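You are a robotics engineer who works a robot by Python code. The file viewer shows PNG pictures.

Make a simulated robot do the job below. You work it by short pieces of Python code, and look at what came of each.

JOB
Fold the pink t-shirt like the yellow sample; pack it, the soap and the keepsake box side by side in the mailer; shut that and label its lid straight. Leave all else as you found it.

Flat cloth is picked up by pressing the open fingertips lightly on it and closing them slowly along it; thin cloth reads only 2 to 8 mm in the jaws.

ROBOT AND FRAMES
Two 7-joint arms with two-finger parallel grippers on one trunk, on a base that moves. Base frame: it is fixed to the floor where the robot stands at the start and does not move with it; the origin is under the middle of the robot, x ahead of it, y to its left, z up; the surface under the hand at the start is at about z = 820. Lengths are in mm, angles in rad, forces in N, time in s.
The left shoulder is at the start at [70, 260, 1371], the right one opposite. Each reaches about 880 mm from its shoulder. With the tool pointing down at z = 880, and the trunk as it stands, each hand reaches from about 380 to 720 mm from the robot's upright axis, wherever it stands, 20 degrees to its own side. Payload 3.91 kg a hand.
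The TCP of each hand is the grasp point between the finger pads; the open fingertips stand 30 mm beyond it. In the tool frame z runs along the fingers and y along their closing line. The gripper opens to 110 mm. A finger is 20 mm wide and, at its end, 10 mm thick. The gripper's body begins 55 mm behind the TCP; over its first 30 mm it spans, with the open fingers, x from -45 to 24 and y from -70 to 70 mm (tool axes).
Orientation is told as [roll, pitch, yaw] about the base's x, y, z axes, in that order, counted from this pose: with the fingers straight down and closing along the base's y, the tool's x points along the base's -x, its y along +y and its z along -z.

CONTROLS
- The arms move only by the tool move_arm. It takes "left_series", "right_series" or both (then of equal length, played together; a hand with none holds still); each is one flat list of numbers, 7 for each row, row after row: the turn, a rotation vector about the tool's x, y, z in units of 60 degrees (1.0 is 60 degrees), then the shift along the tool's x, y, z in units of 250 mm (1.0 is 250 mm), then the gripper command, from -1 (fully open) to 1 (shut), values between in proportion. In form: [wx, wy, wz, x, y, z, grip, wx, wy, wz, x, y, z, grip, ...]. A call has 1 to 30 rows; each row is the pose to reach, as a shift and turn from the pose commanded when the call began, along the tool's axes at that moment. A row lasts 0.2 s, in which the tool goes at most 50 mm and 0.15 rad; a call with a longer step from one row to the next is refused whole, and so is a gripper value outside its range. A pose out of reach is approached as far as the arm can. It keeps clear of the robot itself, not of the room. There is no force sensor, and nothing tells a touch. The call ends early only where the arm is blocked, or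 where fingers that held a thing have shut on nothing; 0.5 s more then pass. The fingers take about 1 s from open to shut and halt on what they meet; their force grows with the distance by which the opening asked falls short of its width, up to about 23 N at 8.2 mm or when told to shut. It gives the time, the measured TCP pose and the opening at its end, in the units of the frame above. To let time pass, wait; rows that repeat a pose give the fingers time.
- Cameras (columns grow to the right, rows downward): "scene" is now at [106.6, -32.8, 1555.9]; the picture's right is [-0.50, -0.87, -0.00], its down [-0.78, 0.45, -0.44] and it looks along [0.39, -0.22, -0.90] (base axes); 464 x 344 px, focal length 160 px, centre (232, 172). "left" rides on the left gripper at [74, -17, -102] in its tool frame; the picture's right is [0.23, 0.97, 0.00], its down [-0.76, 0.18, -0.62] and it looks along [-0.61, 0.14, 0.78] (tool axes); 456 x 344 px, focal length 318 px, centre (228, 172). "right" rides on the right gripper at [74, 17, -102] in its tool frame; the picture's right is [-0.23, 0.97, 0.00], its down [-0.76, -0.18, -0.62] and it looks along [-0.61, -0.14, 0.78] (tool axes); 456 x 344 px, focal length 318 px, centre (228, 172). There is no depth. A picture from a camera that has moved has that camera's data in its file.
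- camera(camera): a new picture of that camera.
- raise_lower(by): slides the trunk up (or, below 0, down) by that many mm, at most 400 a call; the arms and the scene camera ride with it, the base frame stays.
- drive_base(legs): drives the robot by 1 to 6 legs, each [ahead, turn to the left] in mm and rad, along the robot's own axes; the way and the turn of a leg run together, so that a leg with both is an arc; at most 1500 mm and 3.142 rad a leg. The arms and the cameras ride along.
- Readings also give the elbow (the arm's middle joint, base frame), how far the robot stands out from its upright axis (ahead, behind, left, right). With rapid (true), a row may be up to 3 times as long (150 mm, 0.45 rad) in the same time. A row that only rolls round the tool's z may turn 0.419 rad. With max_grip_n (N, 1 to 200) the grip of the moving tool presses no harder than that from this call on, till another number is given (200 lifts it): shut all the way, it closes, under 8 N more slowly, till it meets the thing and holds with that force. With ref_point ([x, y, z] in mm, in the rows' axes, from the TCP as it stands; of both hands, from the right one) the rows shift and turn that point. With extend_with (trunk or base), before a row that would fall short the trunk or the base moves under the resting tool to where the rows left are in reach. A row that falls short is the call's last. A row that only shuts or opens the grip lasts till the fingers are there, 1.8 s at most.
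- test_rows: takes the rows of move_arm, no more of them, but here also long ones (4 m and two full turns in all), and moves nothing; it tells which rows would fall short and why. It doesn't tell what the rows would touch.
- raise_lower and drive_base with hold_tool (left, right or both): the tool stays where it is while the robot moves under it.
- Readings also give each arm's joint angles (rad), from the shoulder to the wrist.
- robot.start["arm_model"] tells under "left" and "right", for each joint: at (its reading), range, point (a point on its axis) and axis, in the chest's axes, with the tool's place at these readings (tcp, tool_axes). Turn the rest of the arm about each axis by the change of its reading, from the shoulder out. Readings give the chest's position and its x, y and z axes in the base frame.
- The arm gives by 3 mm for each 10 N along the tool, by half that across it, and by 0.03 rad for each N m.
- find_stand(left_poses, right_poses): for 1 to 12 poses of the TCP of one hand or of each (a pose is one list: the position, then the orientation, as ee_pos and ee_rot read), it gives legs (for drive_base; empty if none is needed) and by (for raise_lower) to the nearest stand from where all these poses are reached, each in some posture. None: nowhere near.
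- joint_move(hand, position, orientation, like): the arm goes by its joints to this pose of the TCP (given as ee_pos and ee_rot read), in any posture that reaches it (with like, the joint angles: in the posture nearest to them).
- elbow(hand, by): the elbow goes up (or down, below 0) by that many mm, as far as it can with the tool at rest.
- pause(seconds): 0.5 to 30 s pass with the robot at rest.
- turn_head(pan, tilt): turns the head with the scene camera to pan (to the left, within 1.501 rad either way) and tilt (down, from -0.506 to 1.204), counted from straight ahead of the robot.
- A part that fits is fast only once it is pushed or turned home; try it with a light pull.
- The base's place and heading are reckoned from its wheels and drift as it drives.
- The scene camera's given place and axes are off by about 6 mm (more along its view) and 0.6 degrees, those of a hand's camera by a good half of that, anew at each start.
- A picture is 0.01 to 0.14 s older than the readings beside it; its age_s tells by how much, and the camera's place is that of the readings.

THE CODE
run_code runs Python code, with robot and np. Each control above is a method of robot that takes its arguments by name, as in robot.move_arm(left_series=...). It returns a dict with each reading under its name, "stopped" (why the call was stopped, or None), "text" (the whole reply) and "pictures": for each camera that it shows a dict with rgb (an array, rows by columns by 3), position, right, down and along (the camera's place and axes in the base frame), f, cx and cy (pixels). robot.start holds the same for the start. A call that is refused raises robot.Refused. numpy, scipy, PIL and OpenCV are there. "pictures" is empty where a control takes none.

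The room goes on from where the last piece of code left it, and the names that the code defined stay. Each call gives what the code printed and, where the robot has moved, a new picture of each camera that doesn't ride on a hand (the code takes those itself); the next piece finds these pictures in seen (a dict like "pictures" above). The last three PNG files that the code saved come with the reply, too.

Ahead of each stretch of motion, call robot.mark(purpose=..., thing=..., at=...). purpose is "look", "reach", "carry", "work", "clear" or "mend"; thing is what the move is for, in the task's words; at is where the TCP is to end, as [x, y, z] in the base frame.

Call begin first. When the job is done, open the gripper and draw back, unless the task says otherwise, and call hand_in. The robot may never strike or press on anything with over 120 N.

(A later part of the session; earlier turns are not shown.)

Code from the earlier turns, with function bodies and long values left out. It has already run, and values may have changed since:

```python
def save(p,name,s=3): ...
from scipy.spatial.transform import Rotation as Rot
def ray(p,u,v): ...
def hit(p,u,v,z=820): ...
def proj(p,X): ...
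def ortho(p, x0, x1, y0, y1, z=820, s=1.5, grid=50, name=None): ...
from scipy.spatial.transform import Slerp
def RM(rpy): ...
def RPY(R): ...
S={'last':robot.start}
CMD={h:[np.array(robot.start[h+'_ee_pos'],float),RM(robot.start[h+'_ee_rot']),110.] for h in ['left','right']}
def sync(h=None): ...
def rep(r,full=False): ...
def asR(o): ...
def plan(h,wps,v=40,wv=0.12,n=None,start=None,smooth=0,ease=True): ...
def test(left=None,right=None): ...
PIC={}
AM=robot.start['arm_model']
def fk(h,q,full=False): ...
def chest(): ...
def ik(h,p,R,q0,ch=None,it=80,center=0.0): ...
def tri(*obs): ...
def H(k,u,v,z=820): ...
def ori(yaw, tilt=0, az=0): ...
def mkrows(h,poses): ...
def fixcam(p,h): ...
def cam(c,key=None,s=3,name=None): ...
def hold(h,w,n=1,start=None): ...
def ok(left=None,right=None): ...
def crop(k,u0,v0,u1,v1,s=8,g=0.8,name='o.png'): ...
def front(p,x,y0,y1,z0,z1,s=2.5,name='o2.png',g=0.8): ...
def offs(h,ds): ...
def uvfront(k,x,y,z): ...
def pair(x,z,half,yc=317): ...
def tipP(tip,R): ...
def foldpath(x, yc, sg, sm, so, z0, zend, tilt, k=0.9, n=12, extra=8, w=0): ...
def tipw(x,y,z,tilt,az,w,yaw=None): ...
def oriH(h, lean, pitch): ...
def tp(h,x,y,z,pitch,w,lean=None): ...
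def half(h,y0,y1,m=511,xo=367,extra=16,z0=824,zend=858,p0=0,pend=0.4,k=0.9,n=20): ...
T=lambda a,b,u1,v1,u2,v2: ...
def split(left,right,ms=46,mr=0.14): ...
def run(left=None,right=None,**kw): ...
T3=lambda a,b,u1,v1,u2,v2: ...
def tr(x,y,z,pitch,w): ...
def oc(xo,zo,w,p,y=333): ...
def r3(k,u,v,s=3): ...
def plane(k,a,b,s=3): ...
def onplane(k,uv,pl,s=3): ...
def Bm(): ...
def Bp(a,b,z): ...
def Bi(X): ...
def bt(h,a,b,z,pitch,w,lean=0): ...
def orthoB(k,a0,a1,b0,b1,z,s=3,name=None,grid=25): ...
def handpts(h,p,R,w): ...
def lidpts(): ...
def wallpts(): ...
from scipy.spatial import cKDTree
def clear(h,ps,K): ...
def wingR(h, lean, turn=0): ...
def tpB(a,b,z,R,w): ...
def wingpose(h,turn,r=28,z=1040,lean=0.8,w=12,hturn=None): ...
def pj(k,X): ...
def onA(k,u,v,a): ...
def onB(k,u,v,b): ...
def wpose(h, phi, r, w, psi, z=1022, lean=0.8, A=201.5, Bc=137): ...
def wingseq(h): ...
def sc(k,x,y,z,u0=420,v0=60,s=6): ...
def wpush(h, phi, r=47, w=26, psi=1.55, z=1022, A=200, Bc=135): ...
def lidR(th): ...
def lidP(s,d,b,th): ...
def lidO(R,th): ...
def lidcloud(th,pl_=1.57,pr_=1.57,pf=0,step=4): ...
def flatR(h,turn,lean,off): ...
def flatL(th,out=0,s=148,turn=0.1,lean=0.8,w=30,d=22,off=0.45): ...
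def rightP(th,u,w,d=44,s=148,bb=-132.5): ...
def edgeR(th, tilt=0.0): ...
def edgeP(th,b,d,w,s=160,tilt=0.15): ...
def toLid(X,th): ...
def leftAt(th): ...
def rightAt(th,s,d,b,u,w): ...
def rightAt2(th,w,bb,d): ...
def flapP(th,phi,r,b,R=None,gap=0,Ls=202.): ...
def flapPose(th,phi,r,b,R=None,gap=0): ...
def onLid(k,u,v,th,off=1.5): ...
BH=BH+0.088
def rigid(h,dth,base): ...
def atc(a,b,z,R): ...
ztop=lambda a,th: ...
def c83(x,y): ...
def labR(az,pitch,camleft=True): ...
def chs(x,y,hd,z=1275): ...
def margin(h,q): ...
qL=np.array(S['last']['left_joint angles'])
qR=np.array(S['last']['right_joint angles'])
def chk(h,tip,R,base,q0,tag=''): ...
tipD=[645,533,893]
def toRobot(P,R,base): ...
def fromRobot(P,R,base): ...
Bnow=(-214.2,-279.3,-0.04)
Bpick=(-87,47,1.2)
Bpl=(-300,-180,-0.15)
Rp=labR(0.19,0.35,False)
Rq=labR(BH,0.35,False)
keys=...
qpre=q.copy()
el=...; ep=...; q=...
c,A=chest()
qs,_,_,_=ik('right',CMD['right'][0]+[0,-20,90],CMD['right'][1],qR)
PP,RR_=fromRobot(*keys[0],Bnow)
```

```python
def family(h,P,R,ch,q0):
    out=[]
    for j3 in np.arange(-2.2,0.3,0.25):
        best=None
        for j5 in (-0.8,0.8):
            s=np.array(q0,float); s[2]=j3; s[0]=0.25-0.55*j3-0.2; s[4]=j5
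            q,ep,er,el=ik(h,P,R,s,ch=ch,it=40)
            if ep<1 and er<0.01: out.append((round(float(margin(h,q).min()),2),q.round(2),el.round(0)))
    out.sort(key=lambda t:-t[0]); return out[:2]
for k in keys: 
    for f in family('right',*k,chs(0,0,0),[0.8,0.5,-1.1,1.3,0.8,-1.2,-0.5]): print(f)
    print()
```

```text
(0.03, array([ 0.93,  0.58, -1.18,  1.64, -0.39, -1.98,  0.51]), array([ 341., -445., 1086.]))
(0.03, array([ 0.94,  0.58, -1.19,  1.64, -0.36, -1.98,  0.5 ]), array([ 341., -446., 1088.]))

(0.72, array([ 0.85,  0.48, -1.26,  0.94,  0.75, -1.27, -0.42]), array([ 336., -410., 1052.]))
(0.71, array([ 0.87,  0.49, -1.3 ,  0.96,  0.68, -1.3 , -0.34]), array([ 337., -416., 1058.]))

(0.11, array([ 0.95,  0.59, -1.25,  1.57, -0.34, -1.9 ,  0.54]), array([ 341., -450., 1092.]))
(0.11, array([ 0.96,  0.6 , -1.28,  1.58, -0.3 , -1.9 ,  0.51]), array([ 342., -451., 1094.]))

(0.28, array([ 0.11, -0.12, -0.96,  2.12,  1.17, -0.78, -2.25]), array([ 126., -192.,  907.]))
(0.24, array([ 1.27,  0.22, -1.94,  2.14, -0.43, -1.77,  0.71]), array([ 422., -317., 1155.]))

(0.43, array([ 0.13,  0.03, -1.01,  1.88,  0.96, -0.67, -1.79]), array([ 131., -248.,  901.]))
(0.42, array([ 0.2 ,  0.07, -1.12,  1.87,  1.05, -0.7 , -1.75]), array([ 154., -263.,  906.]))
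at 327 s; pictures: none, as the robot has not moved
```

```python
p,R,_=CMD['right']
pr=plan('right',[(p+[0,0,25],R,8),(p+[10,-15,105],R,30)],v=38)
p,R,w=CMD['left']
pl=plan('left',[(p+[-10,25,110],R,w)],n=len(pr))
if ok(left=pl,right=pr):
    robot.mark(purpose='clear',thing='mailer lid',at=list(map(float,pr[-1][0])))
    r=run(left=pl,right=pr)
    cam('right','r84',3,'r84.png'); cam('scene','s84',0); crop('s84',520,270,900,560,9,0.7,'o.png')
```

```text
every row is in reach
t 327.9 | L [201.1, -37.0, 1040.8] [1.508, -0.202, -3.04] 20.3 | R [205.5, -260.8, 1024.7] [0.0, 0.0, -3.109] 30.5
at 328 s; pictures: scene, r84.png, o.png
```

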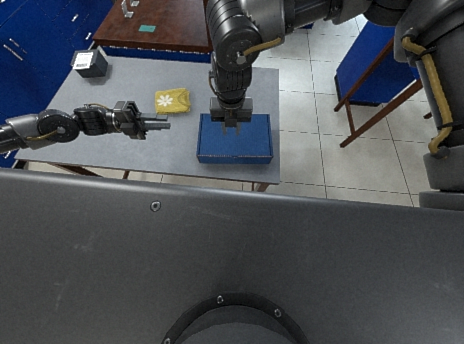

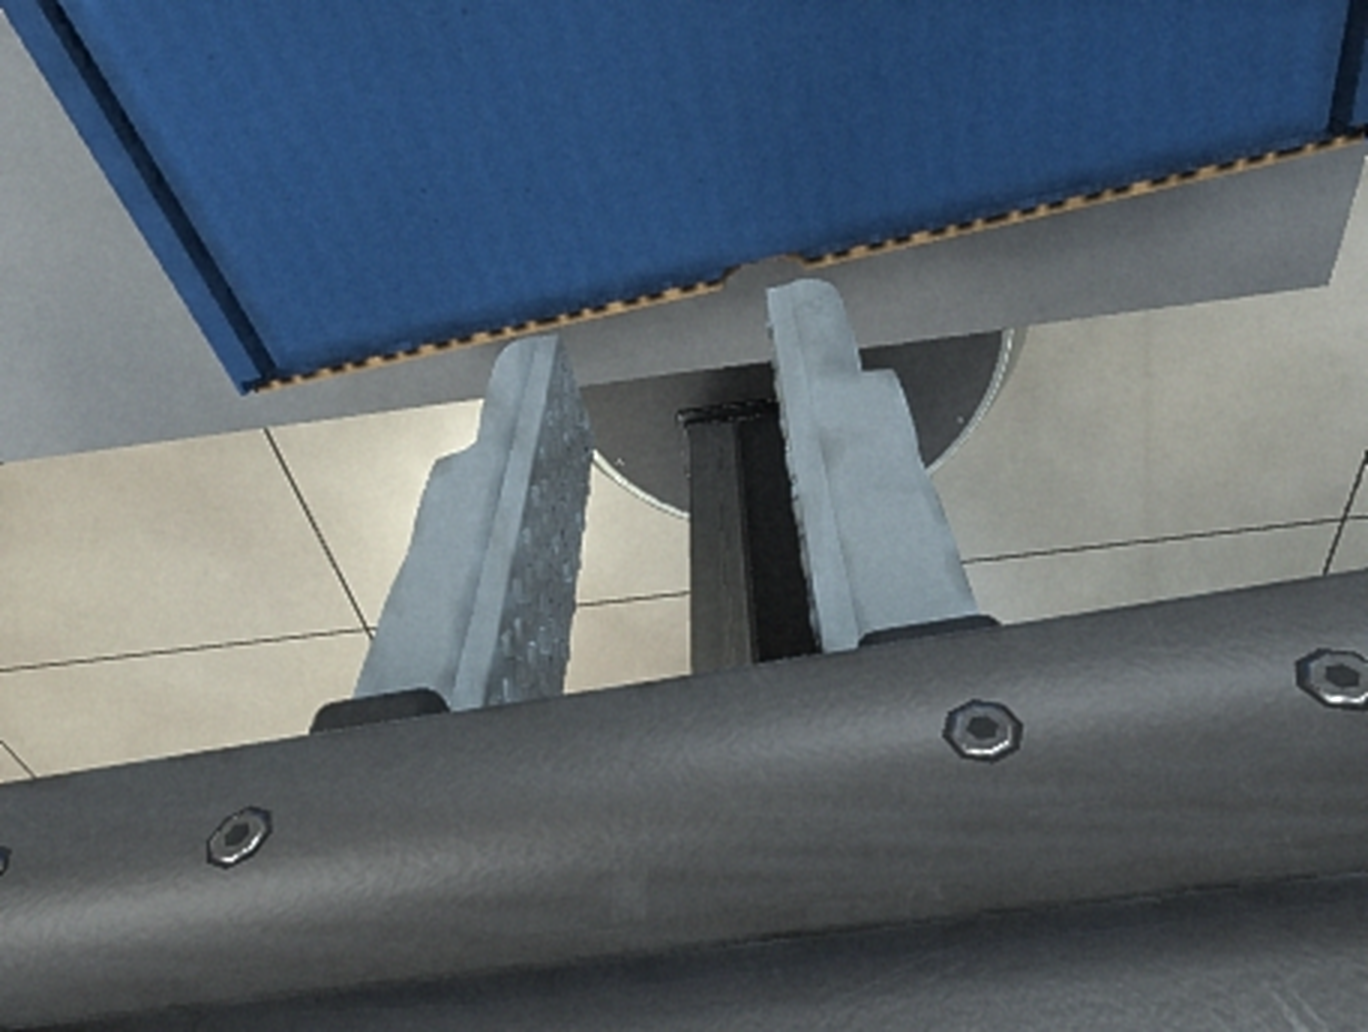

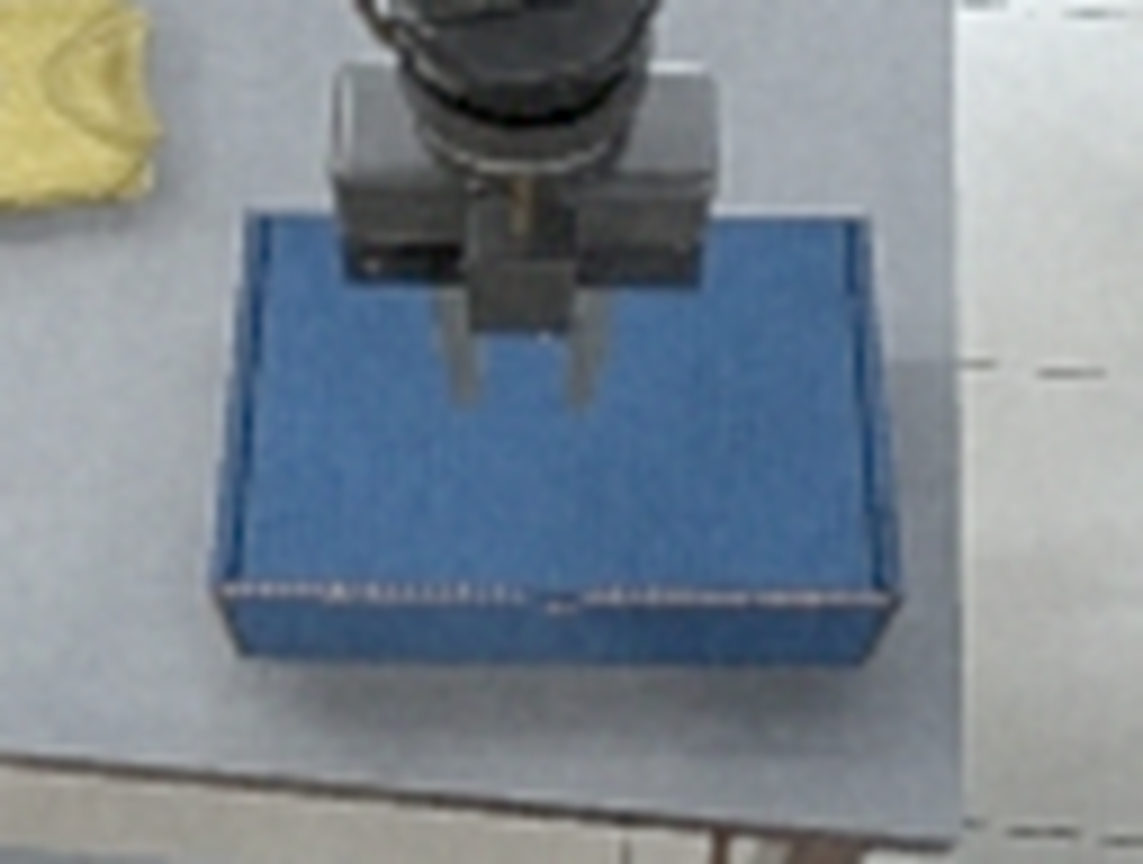

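```python
print('mailer',Bi(H('r84',243,395,892)),Bi(H('r84',1340,140,892)),Bi(H('r84',5,0,892)))
Rp2=labR(0.33,0.35,False)
k0=toRobot(tipP(np.array(tipD)+[-75,-14,90],Rp2),Rp2,Bpick)
q,ep,er,el=ik('right',*k0,[0.8,0.55,-1.3,1.2,1.0,-1.4,-0.55],ch=chs(0,0,0),center=0.03); qpre=q.copy(); print(q.round(2),ep,margin('right',q),el.round(0))
c,A=chest(); qR=np.array(S['last']['right_joint angles'])
for u in np.linspace(0,1,11):
    P,R,pts,_=fk('right',qR+(qpre-qR)*u,True); P=A@P+c; R=A@R
    hp=handpts('right',P,R,30); print(round(u,1),P.round(0),'low',hp[:,2].min().round(0),'elbow',(A@pts[3]+c).round(0),'to left',int(cKDTree(handpts('left',*CMD['left'])).query(hp)[0].min()))
PP,RR_=fromRobot(*k0,Bnow); print(PP,RPY(RR_))
ortho(PIC['s63'],-200,1300,-1400,-300,780,0.7,100,'o.png');
```

```text
mailer [ -4.9 144.5 892. ] [ 7.000e-01 -1.436e+02  8.920e+02] [ 97.3 144.6 892. ]
[ 1.15  0.68 -1.77  1.53  0.93 -1.68 -0.41] 1.4037228690788472e-06 [1.82 1.08 0.79 0.99 0.54 0.33 2.6 ] [ 349. -477. 1140.]
0.0 [ 205. -261. 1025.] low 995.0 elbow [ 205. -484. 1370.] to left 123
0.1 [ 240. -217. 1019.] low 983.0 elbow [ 214. -515. 1345.] to left 99
0.2 [ 284. -187. 1029.] low 989.0 elbow [ 219. -545. 1320.] to left 95
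0.3 [ 338. -181. 1048.] low 1008.0 elbow [ 220. -575. 1293.] to left 122
0.4 [ 397. -204. 1068.] low 1025.0 elbow [ 217. -605. 1267.] to left 178
0.5 [ 451. -256. 1083.] low 1027.0 elbow [ 209. -635. 1241.] to left 241
0.6 [ 493. -334. 1087.] low 1024.0 elbow [ 198. -664. 1216.] to left 294
0.7 [ 514. -430. 1079.] low 1015.0 elbow [ 182. -692. 1194.] to left 325
0.8 [ 510. -533. 1058.] low 998.0 elbow [ 163. -719. 1173.] to left 360
0.9 [ 481. -635. 1029.] low 974.0 elbow [ 141. -745. 1155.] to left 406
1.0 [ 429. -725.  994.] low 947.0 elbow [ 116. -770. 1141.] to left 457
[ 428.30512633 -725.12709329  993.28693422] [-1.22079633  0.          0.66079633]
at 328 s; pictures: o.png
```

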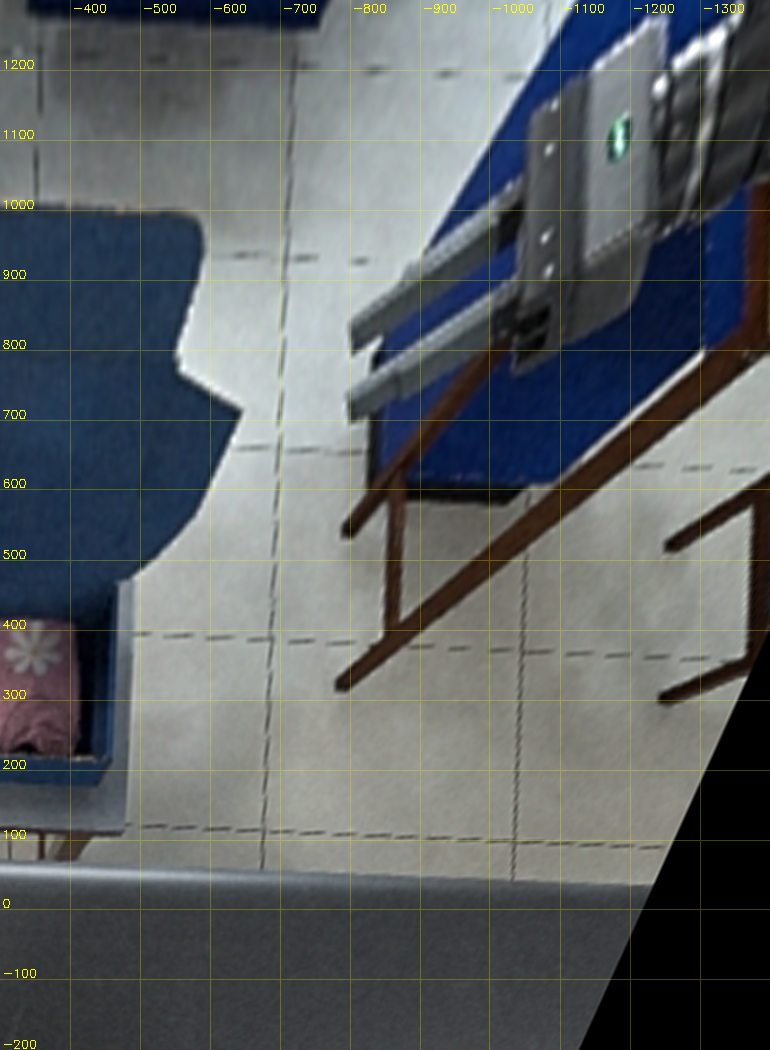

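```python
pr=plan('right',[(PP,RR_,36)],v=45,wv=0.14)
k1=fromRobot(*toRobot(tipP(np.array(tipD)+[-45,-9,12],Rp),Rp,Bpick),Bnow); k2=fromRobot(*toRobot(tipP(tipD,Rp),Rp,Bpick),Bnow)
print(len(pr)); print(ok(right=pr+[(k1[0],k1[1],36),(k2[0],k2[1],36)]))
```

```text
20
every row is in reach
True
at 328 s; pictures: scene
```

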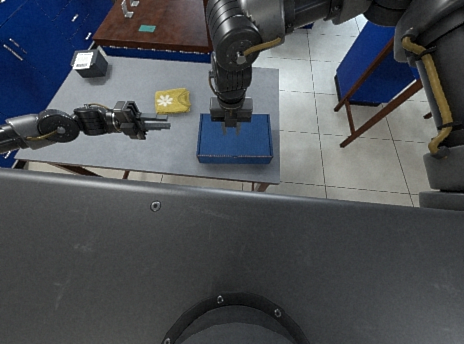

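```python
robot.mark(purpose='reach',thing='label',at=[617.,528.,903.])
r=run(right=pr,max_grip_n=200)
print(r['right_joint angles'])
r=robot.drive_base(legs=[[0,1.24],[350,0]]); rep(r,True); sync()
r=robot.turn_head(pan=-0.62,tilt=0.8); rep(r); sync()
cam('scene','s85',3,'s85.png'); cam('right','r85',3,'r85.png');
```

```text
t 332.4 | L [201.3, -37.4, 1040.5] [1.508, -0.203, -3.042] 20.3 | R [427.5, -725.8, 993.7] [-1.22, 0.002, 0.661] 36.5
[1.656, 0.274, -2.48, 1.421, -1.433, -0.836, 2.344]
time: 338.2
left_ee_pos: [-225.2, 530.9, 1040.2]
left_ee_rot: [1.508, -0.204, -1.749]
left_gripper_width: 20.3
left_joint angles: [0.646, 1.302, -1.178, 1.991, -0.12, 0.756, -0.435]
left_elbow: [-642.0, 402.0, 1181.0]
right_ee_pos: [498.4, 559.1, 993.4]
right_ee_rot: [-1.22, 0.002, 1.953]
right_gripper_width: 36.5
right_joint angles: [1.656, 0.274, -2.477, 1.421, -1.436, -0.834, 2.344]
right_elbow: [359.0, 370.0, 1284.0]
trunk travel left (down, up): [-786.0, 154.0]
robot x, y, heading: [-105.1, 58.7, 1.251]
stands out: [690.0, 280.0, 690.0, 450.0]
chest position: [-105.0, 61.5, 1276.4]
chest axes: [[0.3137, 0.9495, -0.0012], [-0.9495, 0.3137, -0.0001], [0.0003, 0.0011, 1.0]]
head pan, tilt: [0.098, 1.199]
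t 339.7 | L [-225.6, 530.0, 1040.6] [1.508, -0.203, -1.749] 20.3 | R [498.1, 558.3, 994.2] [-1.22, 0.002, 1.953] 36.5
at 340 s; pictures: scene, s85.png, r85.png
```

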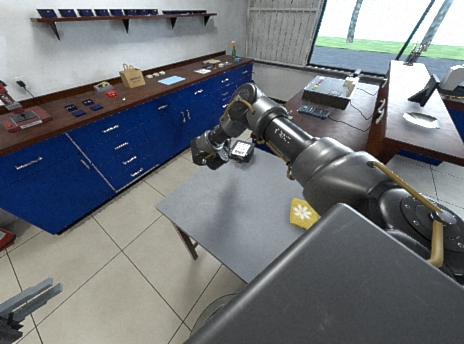

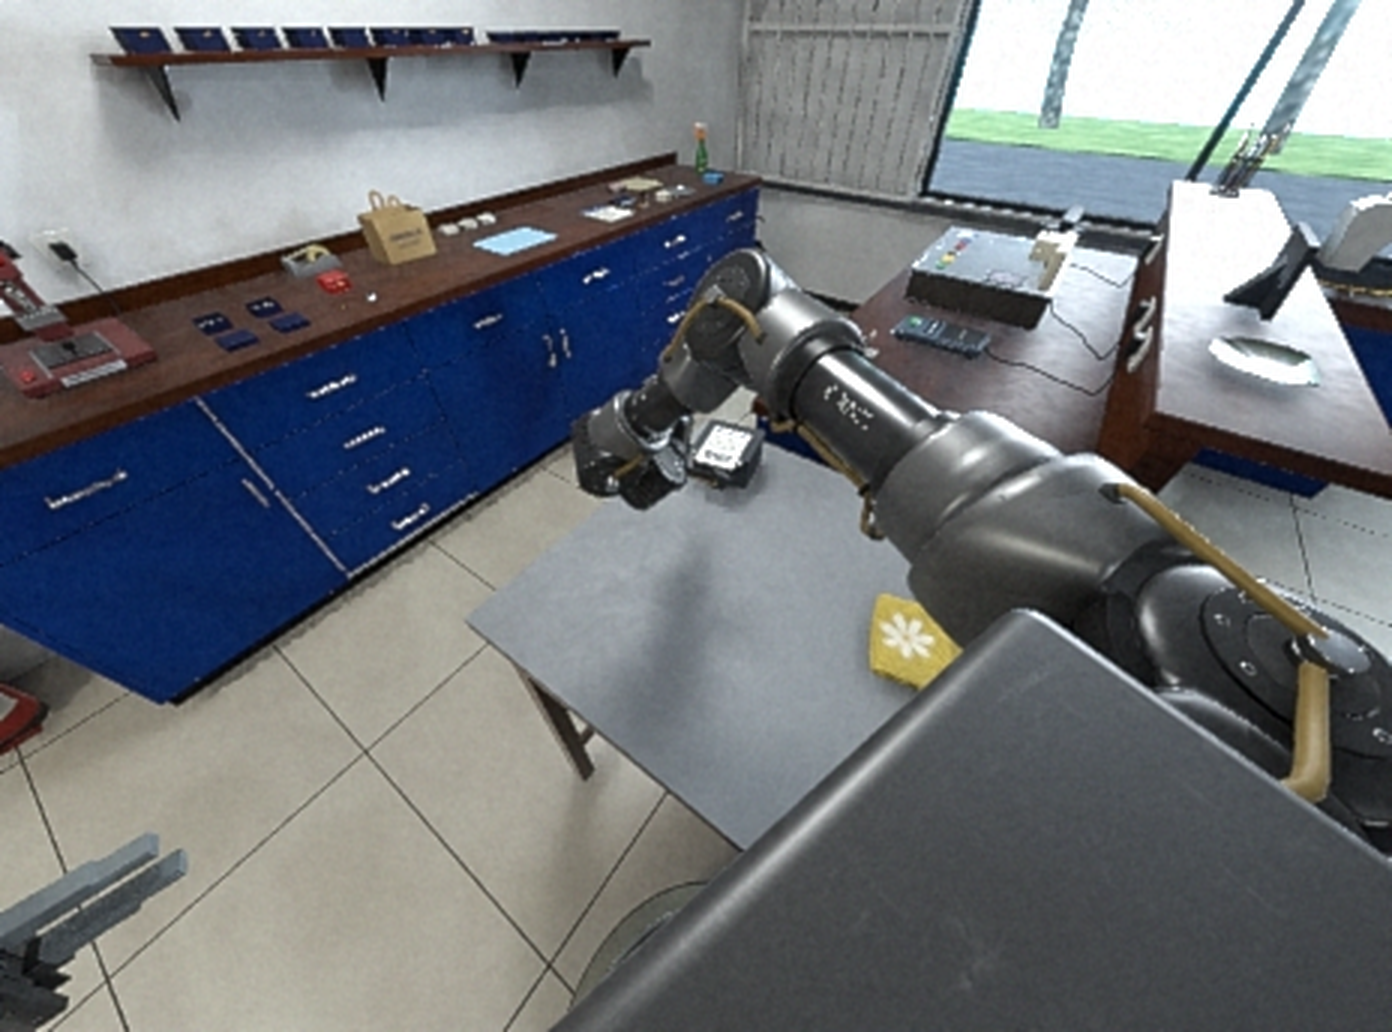

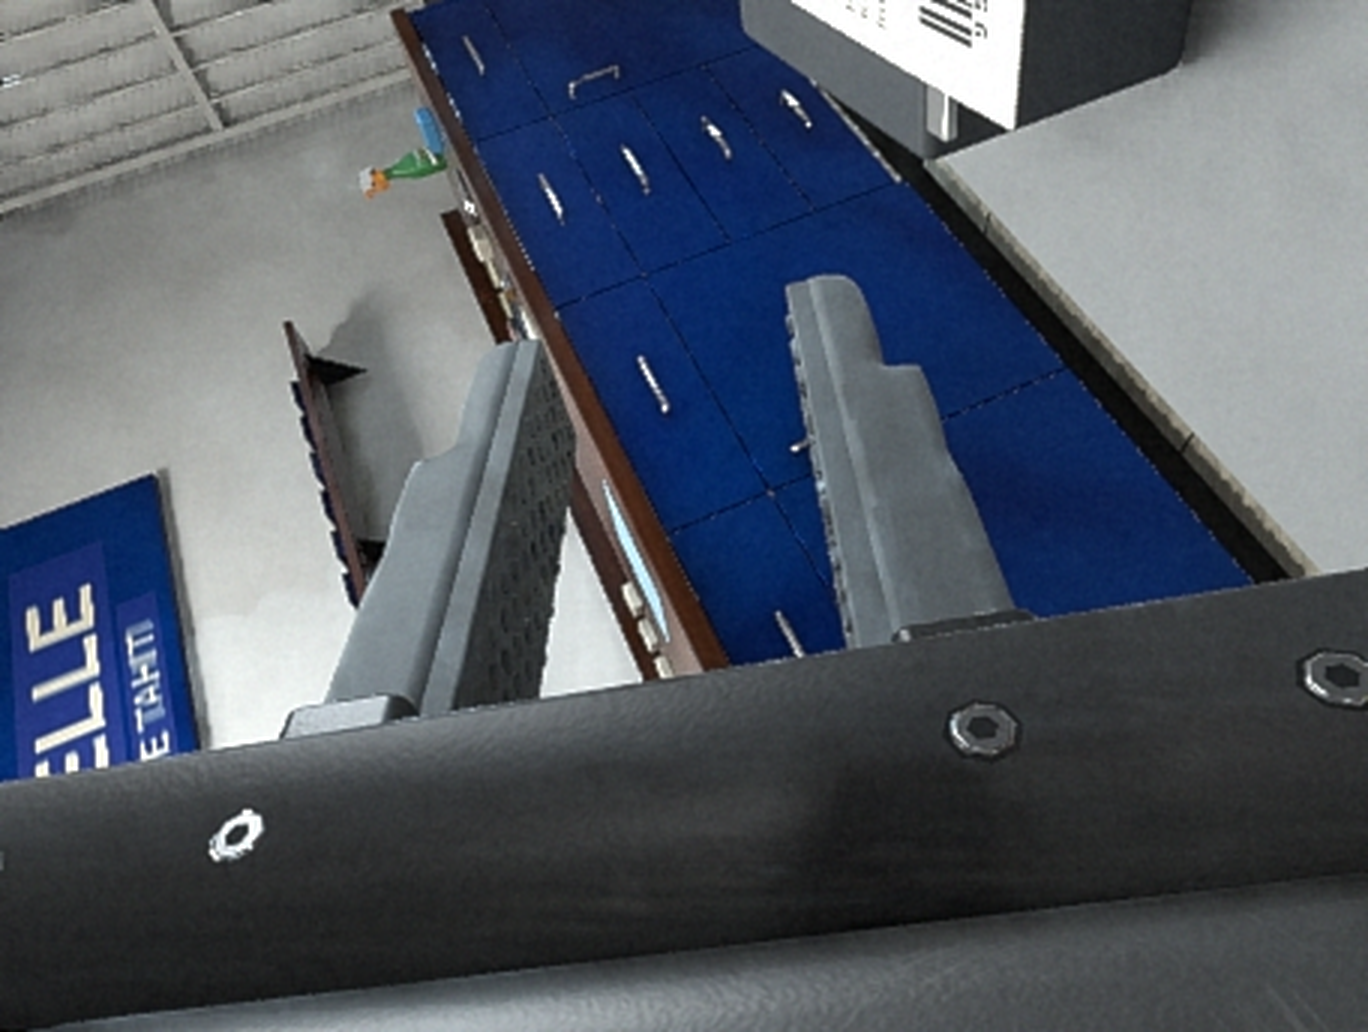

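```python
ims=[robot.camera(camera='scene')['pictures']['scene']['rgb'].astype(float) for _ in range(6)]
PIC['s85']['rgb']=np.mean(ims,0).astype(np.uint8)
crop('s85',660,396,792,510,24,0.9,'o.png')
print('bottom corner',H('r85',1183,65,821),'top corner',[H('r85',928,160,z) for z in (885,893,900)],'back top',H('r85',745,30,893))
print('label corner',[H('r85',1012,130,z) for z in (885,893,900)],'front edge',H('r85',1027,0,893),'side edge',H('r85',790,0,893))
```

```text
bottom corner [589.1 611.8 821. ] top corner [array([600.7, 623.4, 885. ]), array([589.9, 612.6, 893. ]), array([580.5, 603.2, 900. ])] back top [695.7 637.1 893. ]
label corner [array([572.6, 595.7, 885. ]), array([563.6, 586.7, 893. ]), array([555.7, 578.9, 900. ])] front edge [567.9 561.6 893. ] side edge [664.3 611.1 893. ]
at 340 s; pictures: o.png
```

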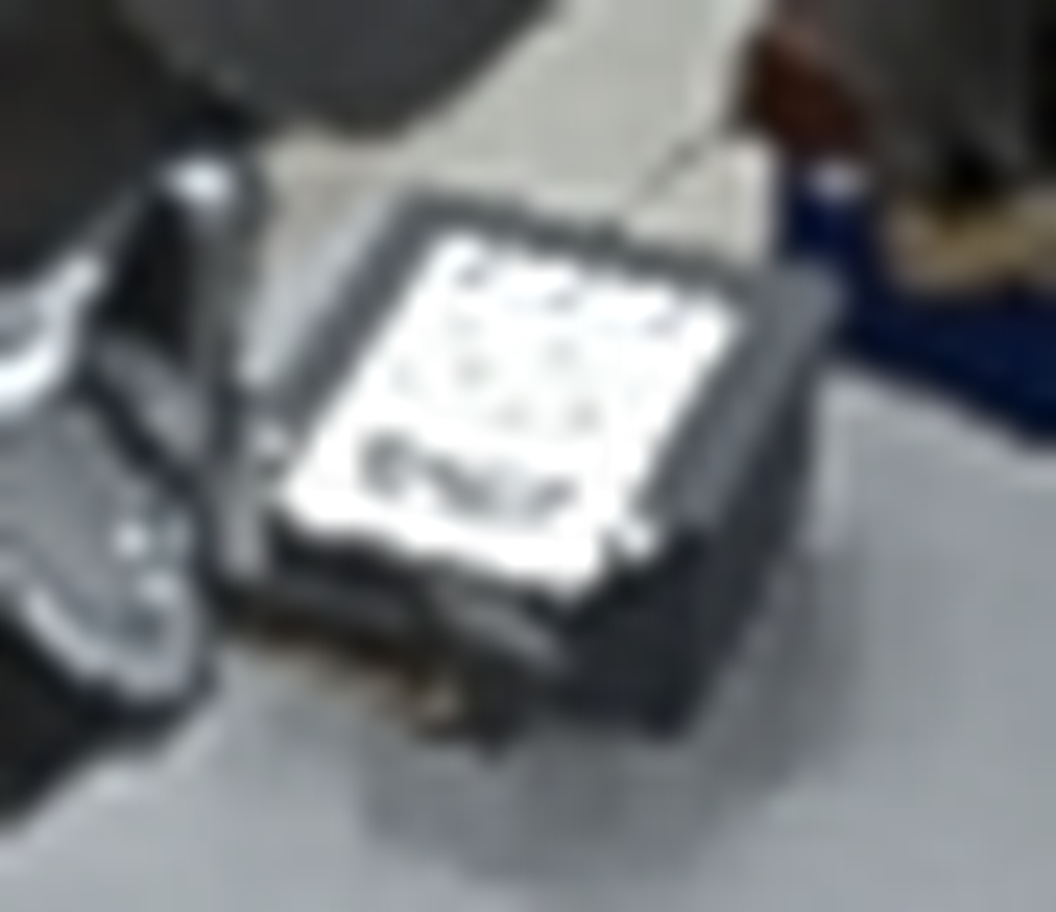

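```python
def c85(x,y): return (660+x/8,396+y/8)
cs=[H('s85',*c85(*q),893) for q in [(278,500),(575,597),(740,305),(445,232)]]; print(cs)
print(np.arctan2(*(cs[3]-cs[0])[1::-1]),np.arctan2(*(cs[2]-cs[1])[1::-1]),np.linalg.norm(cs[0]-cs[1]),np.linalg.norm(cs[3]-cs[0]))
LH=0.232; ul=np.array([np.cos(LH),np.sin(LH),0]); vl=np.array([-np.sin(LH),np.cos(LH),0])
E=np.array([563.6,586.7,893])-39*vl; print('edge centre',E)
def labPose(du,dz,pitch,w,dv=0):
    R=labR(LH,pitch,False); return (tipP(E+du*ul+dv*vl+[0,0,dz],R),R,w)
print(Bi(CMD['right'][0]) if 0 else CMD['right'][0]+30*CMD['right'][1][:,2])
pr=plan('right',[labPose(-35,30,0.33,30),labPose(-16,6,0.3,28)],v=30,smooth=0.6)
print([int(handpts('right',*q)[:,2].min()) for q in pr],int(handpts('right',*labPose(16,-3,0.3,28))[:,2].min()))
print(ok(right=pr+[labPose(16,-3,0.3,28),labPose(0,30,0.3,0),labPose(-60,70,0.3,0)]))
```

```text
[array([569.4, 595.9, 893. ]), array([581.8, 517.2, 893. ]), array([704.6, 546.8, 893. ]), array([686.2, 627. , 893. ])]
0.26022933697888706 0.2365303234245123 79.67088552288087 120.8695577885516
edge centre [572.56705156 548.74486878 893.        ]
[524.24784918 568.78843407 983.89064823]
[935, 912, 890, 867, 857] 848
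every row is in reach
True
at 340 s; pictures: scene
```

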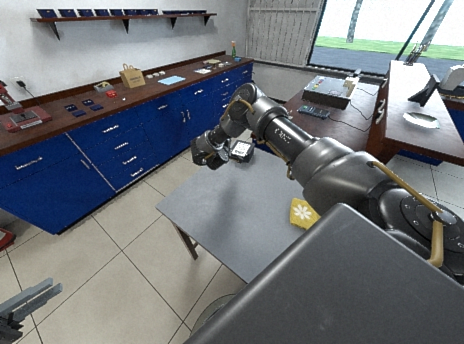

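```python
pr=plan('right',[labPose(-36,32,0.28,30),labPose(-14,3,0.22,28)],v=30,smooth=0.6)
print(int(handpts('right',*labPose(16,-2,0.22,28))[:,2].min()))
if ok(right=pr+[labPose(16,-2,0.22,28)]):
    robot.mark(purpose='reach',thing='label',at=list(map(float,labPose(16,-2,0.22,28)[0])))
    r=run(right=pr); print(r['right_joint angles'])
    cam('right','r86',3,'r86.png'); cam('scene','s86',0); crop('s86',600,360,840,570,14,0.8,'o.png')
```

```text
841
every row is in reach
t 341.2 | L [-225.8, 530.0, 1040.6] [1.508, -0.203, -1.749] 20.3 | R [530.0, 539.3, 902.4] [-1.351, 0.0, 1.801] 27.5
[1.346, 0.19, -2.487, 0.953, -1.396, -0.88, 2.327]
at 341 s; pictures: scene, r86.png, o.png
```

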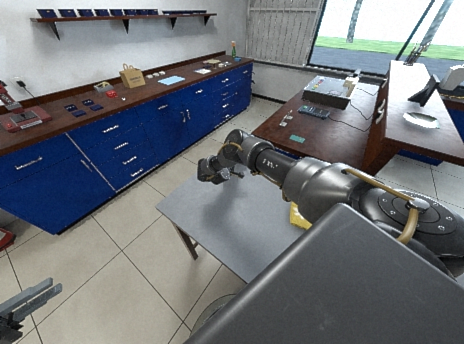

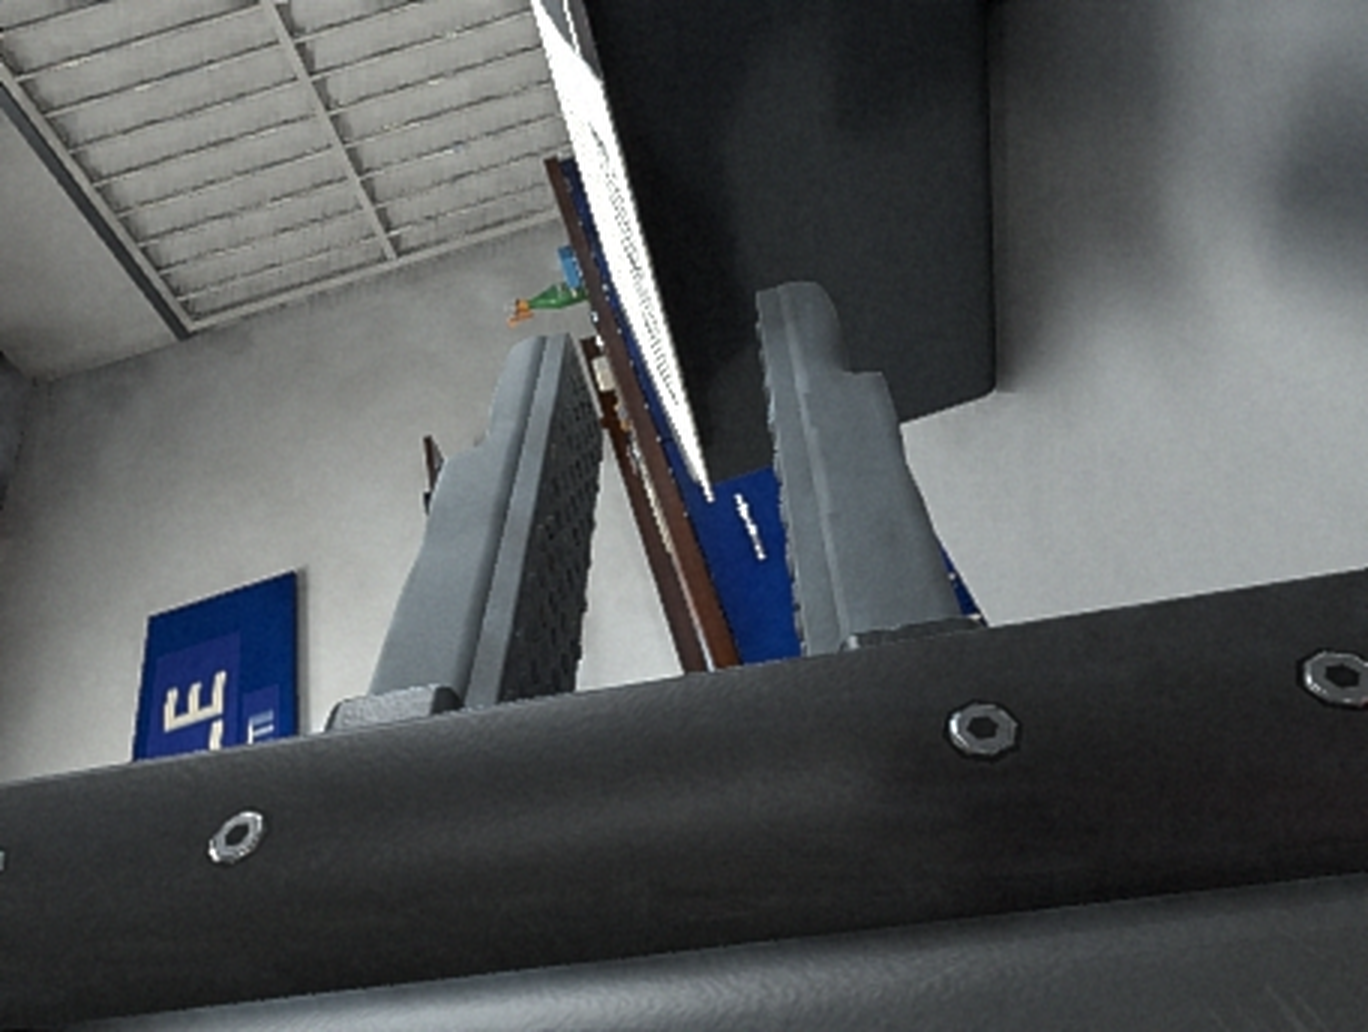

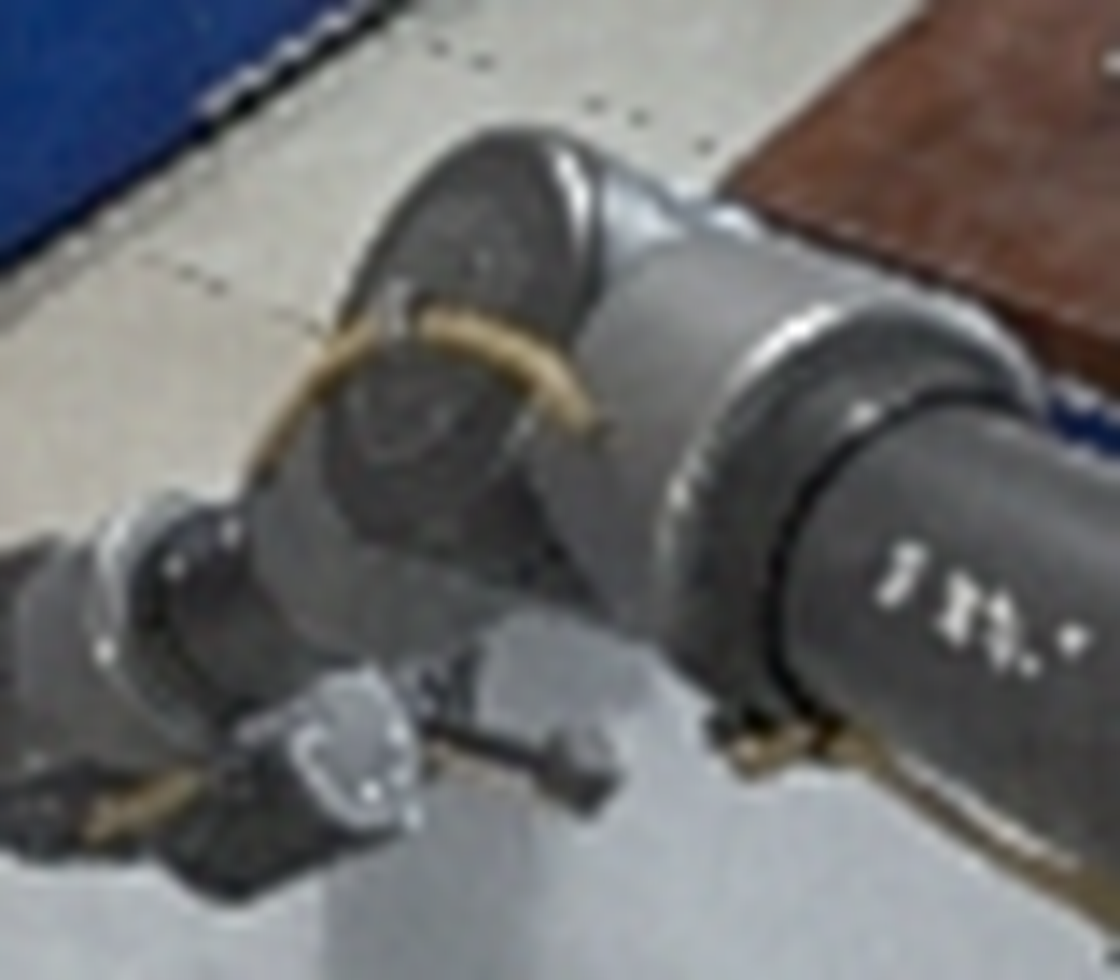

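```python
def toL(X): d=np.array(X,float)-E; return np.array([d@ul,d@vl,X[2]]).round(1)
X,e=tri(('r85',1012,130),('r86',712,500)); print('FL corner',toL(X),e)
print('face foot',toL(H('r86',993,385,821)),toL(H('r86',987,20,821)))
p=PIC['r86']; print('cam',toL(p['position']))
for uv in [(602,78),(660,300),(712,500)]:
    d=ray(p,uv[0]/3-1/3,uv[1]/3-1/3); t=((E+toL(X)[0]*ul-p['position'])@ul)/(d@ul); print(uv,toL(p['position']+t*d))
print('tips',toL(np.array(S['last']['right_ee_pos'])+30*CMD['right'][1][:,2]))
```

```text
FL corner [ -1.4  37.9 894.1] [0.2, 0.2]
face foot [ 33.1  57.  821. ] [ 30.2 -22.4 821. ]
cam [-145.9  -70.8  905.9]
(602, 78) [ -1.4 -39.  893.6]
(660, 300) [ -1.4  -4.4 893.8]
(712, 500) [ -1.4  37.6 894.2]
tips [-1.430e+01  6.000e-01  8.959e+02]
at 341 s; pictures: none, as the robot has not moved
```

```python
pr=plan('right',[labPose(17,1.2,0.22,22,dv=-0.8)],n=3,ease=False)
r=run(right=pr)
r=run(right=hold('right',0))
cam('right','r87',3,'r87.png'); print(CMD['right'][0])
```

```text
t 342.2 | L [-225.6, 530.0, 1040.6] [1.508, -0.203, -1.749] 20.3 | R [561.3, 545.0, 900.6] [-1.353, 0.002, 1.799] 22.5
t 343.1 | L [-226.2, 529.5, 1040.6] [1.51, -0.203, -1.751] 20.3 | R [561.6, 545.3, 904.8] [-1.368, 0.0, 1.798] 0.2
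[560.80298489 545.14353773 900.74688869]
at 343 s; pictures: scene, r87.png
```

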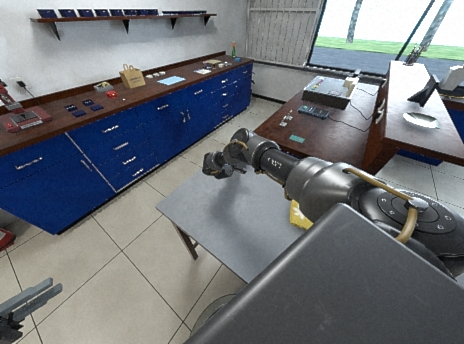

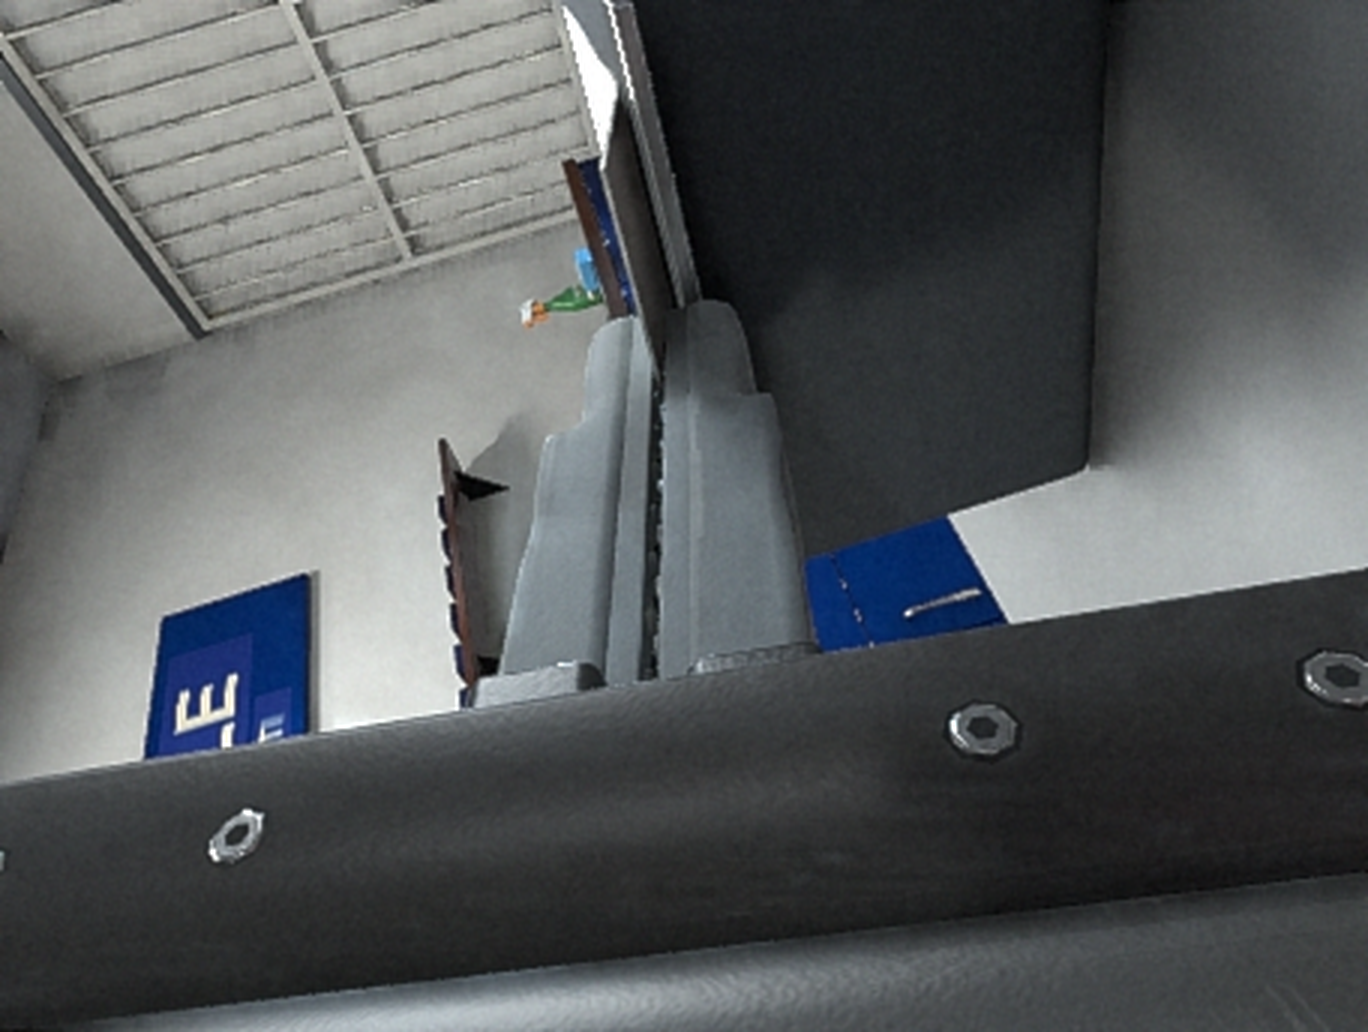

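```python
robot.mark(purpose='carry',thing='label',at=list(map(float,labPose(17,45,0.22,0)[0])))
pr=[labPose(u,z,0.22,0,dv=-0.8) for u,z in ((17,6),(17,11),(17.5,16),(18,21),(18.5,26))]
r=run(right=pr)
cam('right','r88',3,'r88.png'); print(CMD['right'][0])
```

```text
t 344.5 | L [-225.9, 529.8, 1040.6] [1.508, -0.203, -1.751] 20.3 | R [562.1, 545.8, 925.5] [-1.353, 0.002, 1.801] 0.2
[562.26279762 545.48842433 925.54688869]
at 345 s; pictures: scene, r88.png
```

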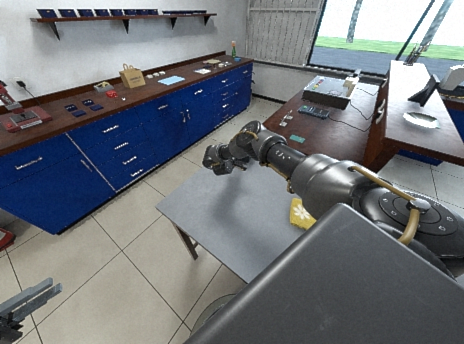

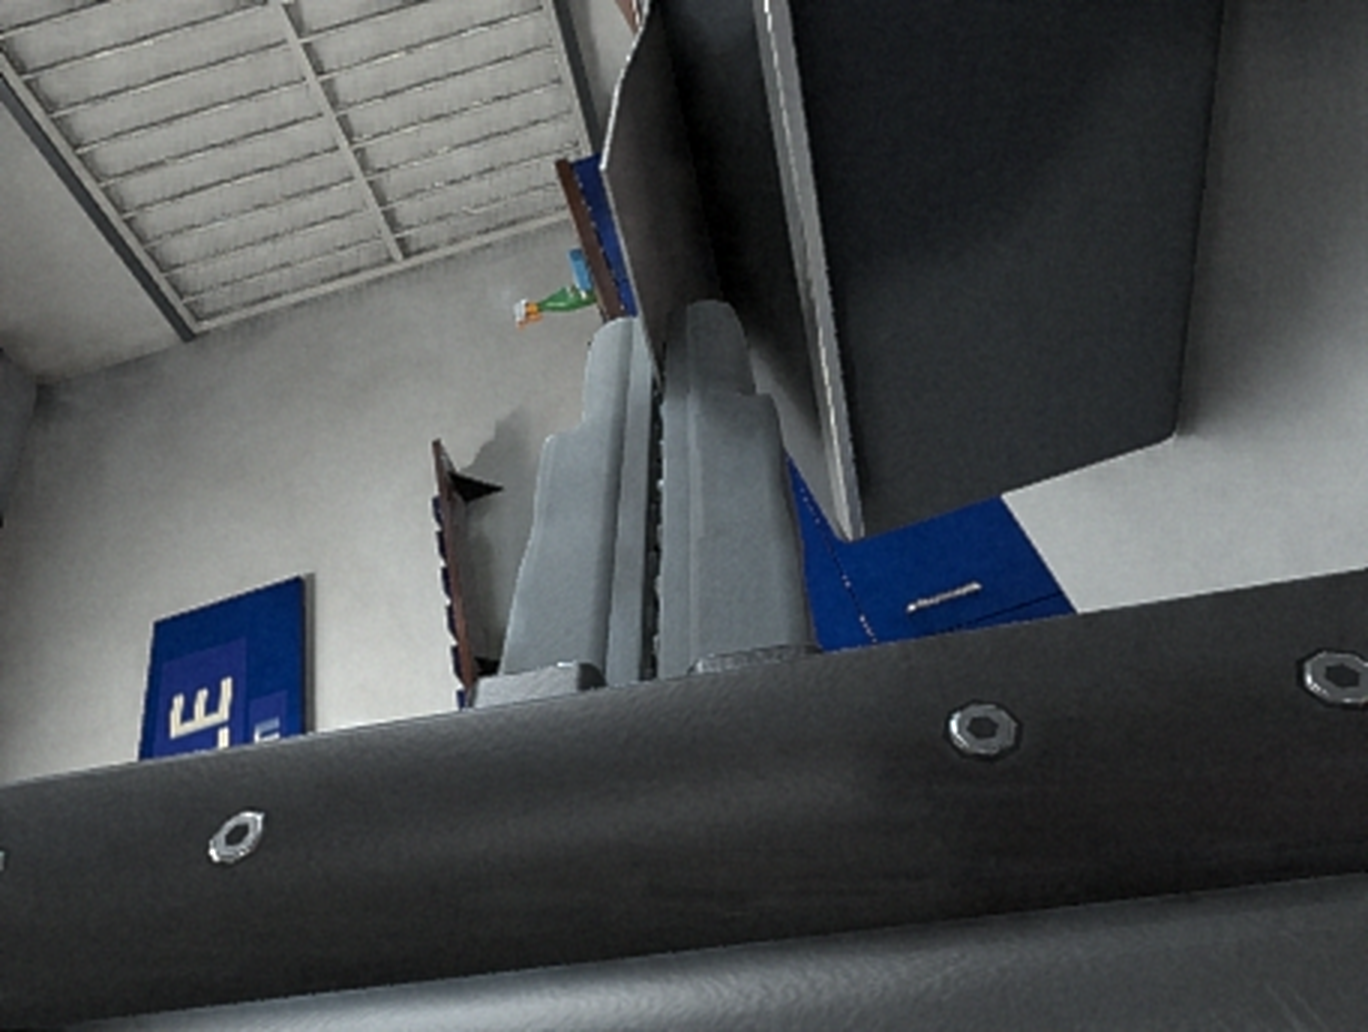

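```python
pr=[labPose(u,z,0.22,0,dv=-0.8) for u,z in ((19,33),(20,42),(21,52),(22,62),(22,74),(20,88),(14,104))]
if ok(right=pr):
    r=run(right=pr)
    cam('right','r89',3,'r89.png'); print(CMD['right'][0]); cam('scene','s89',0); crop('s89',600,330,840,540,14,0.8,'o.png')
```

```text
every row is in reach
t 346.4 | L [-225.5, 529.8, 1040.8] [1.508, -0.203, -1.749] 20.3 | R [557.9, 544.7, 1003.9] [-1.351, 0.0, 1.801] 0.2
[ 557.88335941  544.45376453 1003.54688869]
at 346 s; pictures: scene, r89.png, o.png
```

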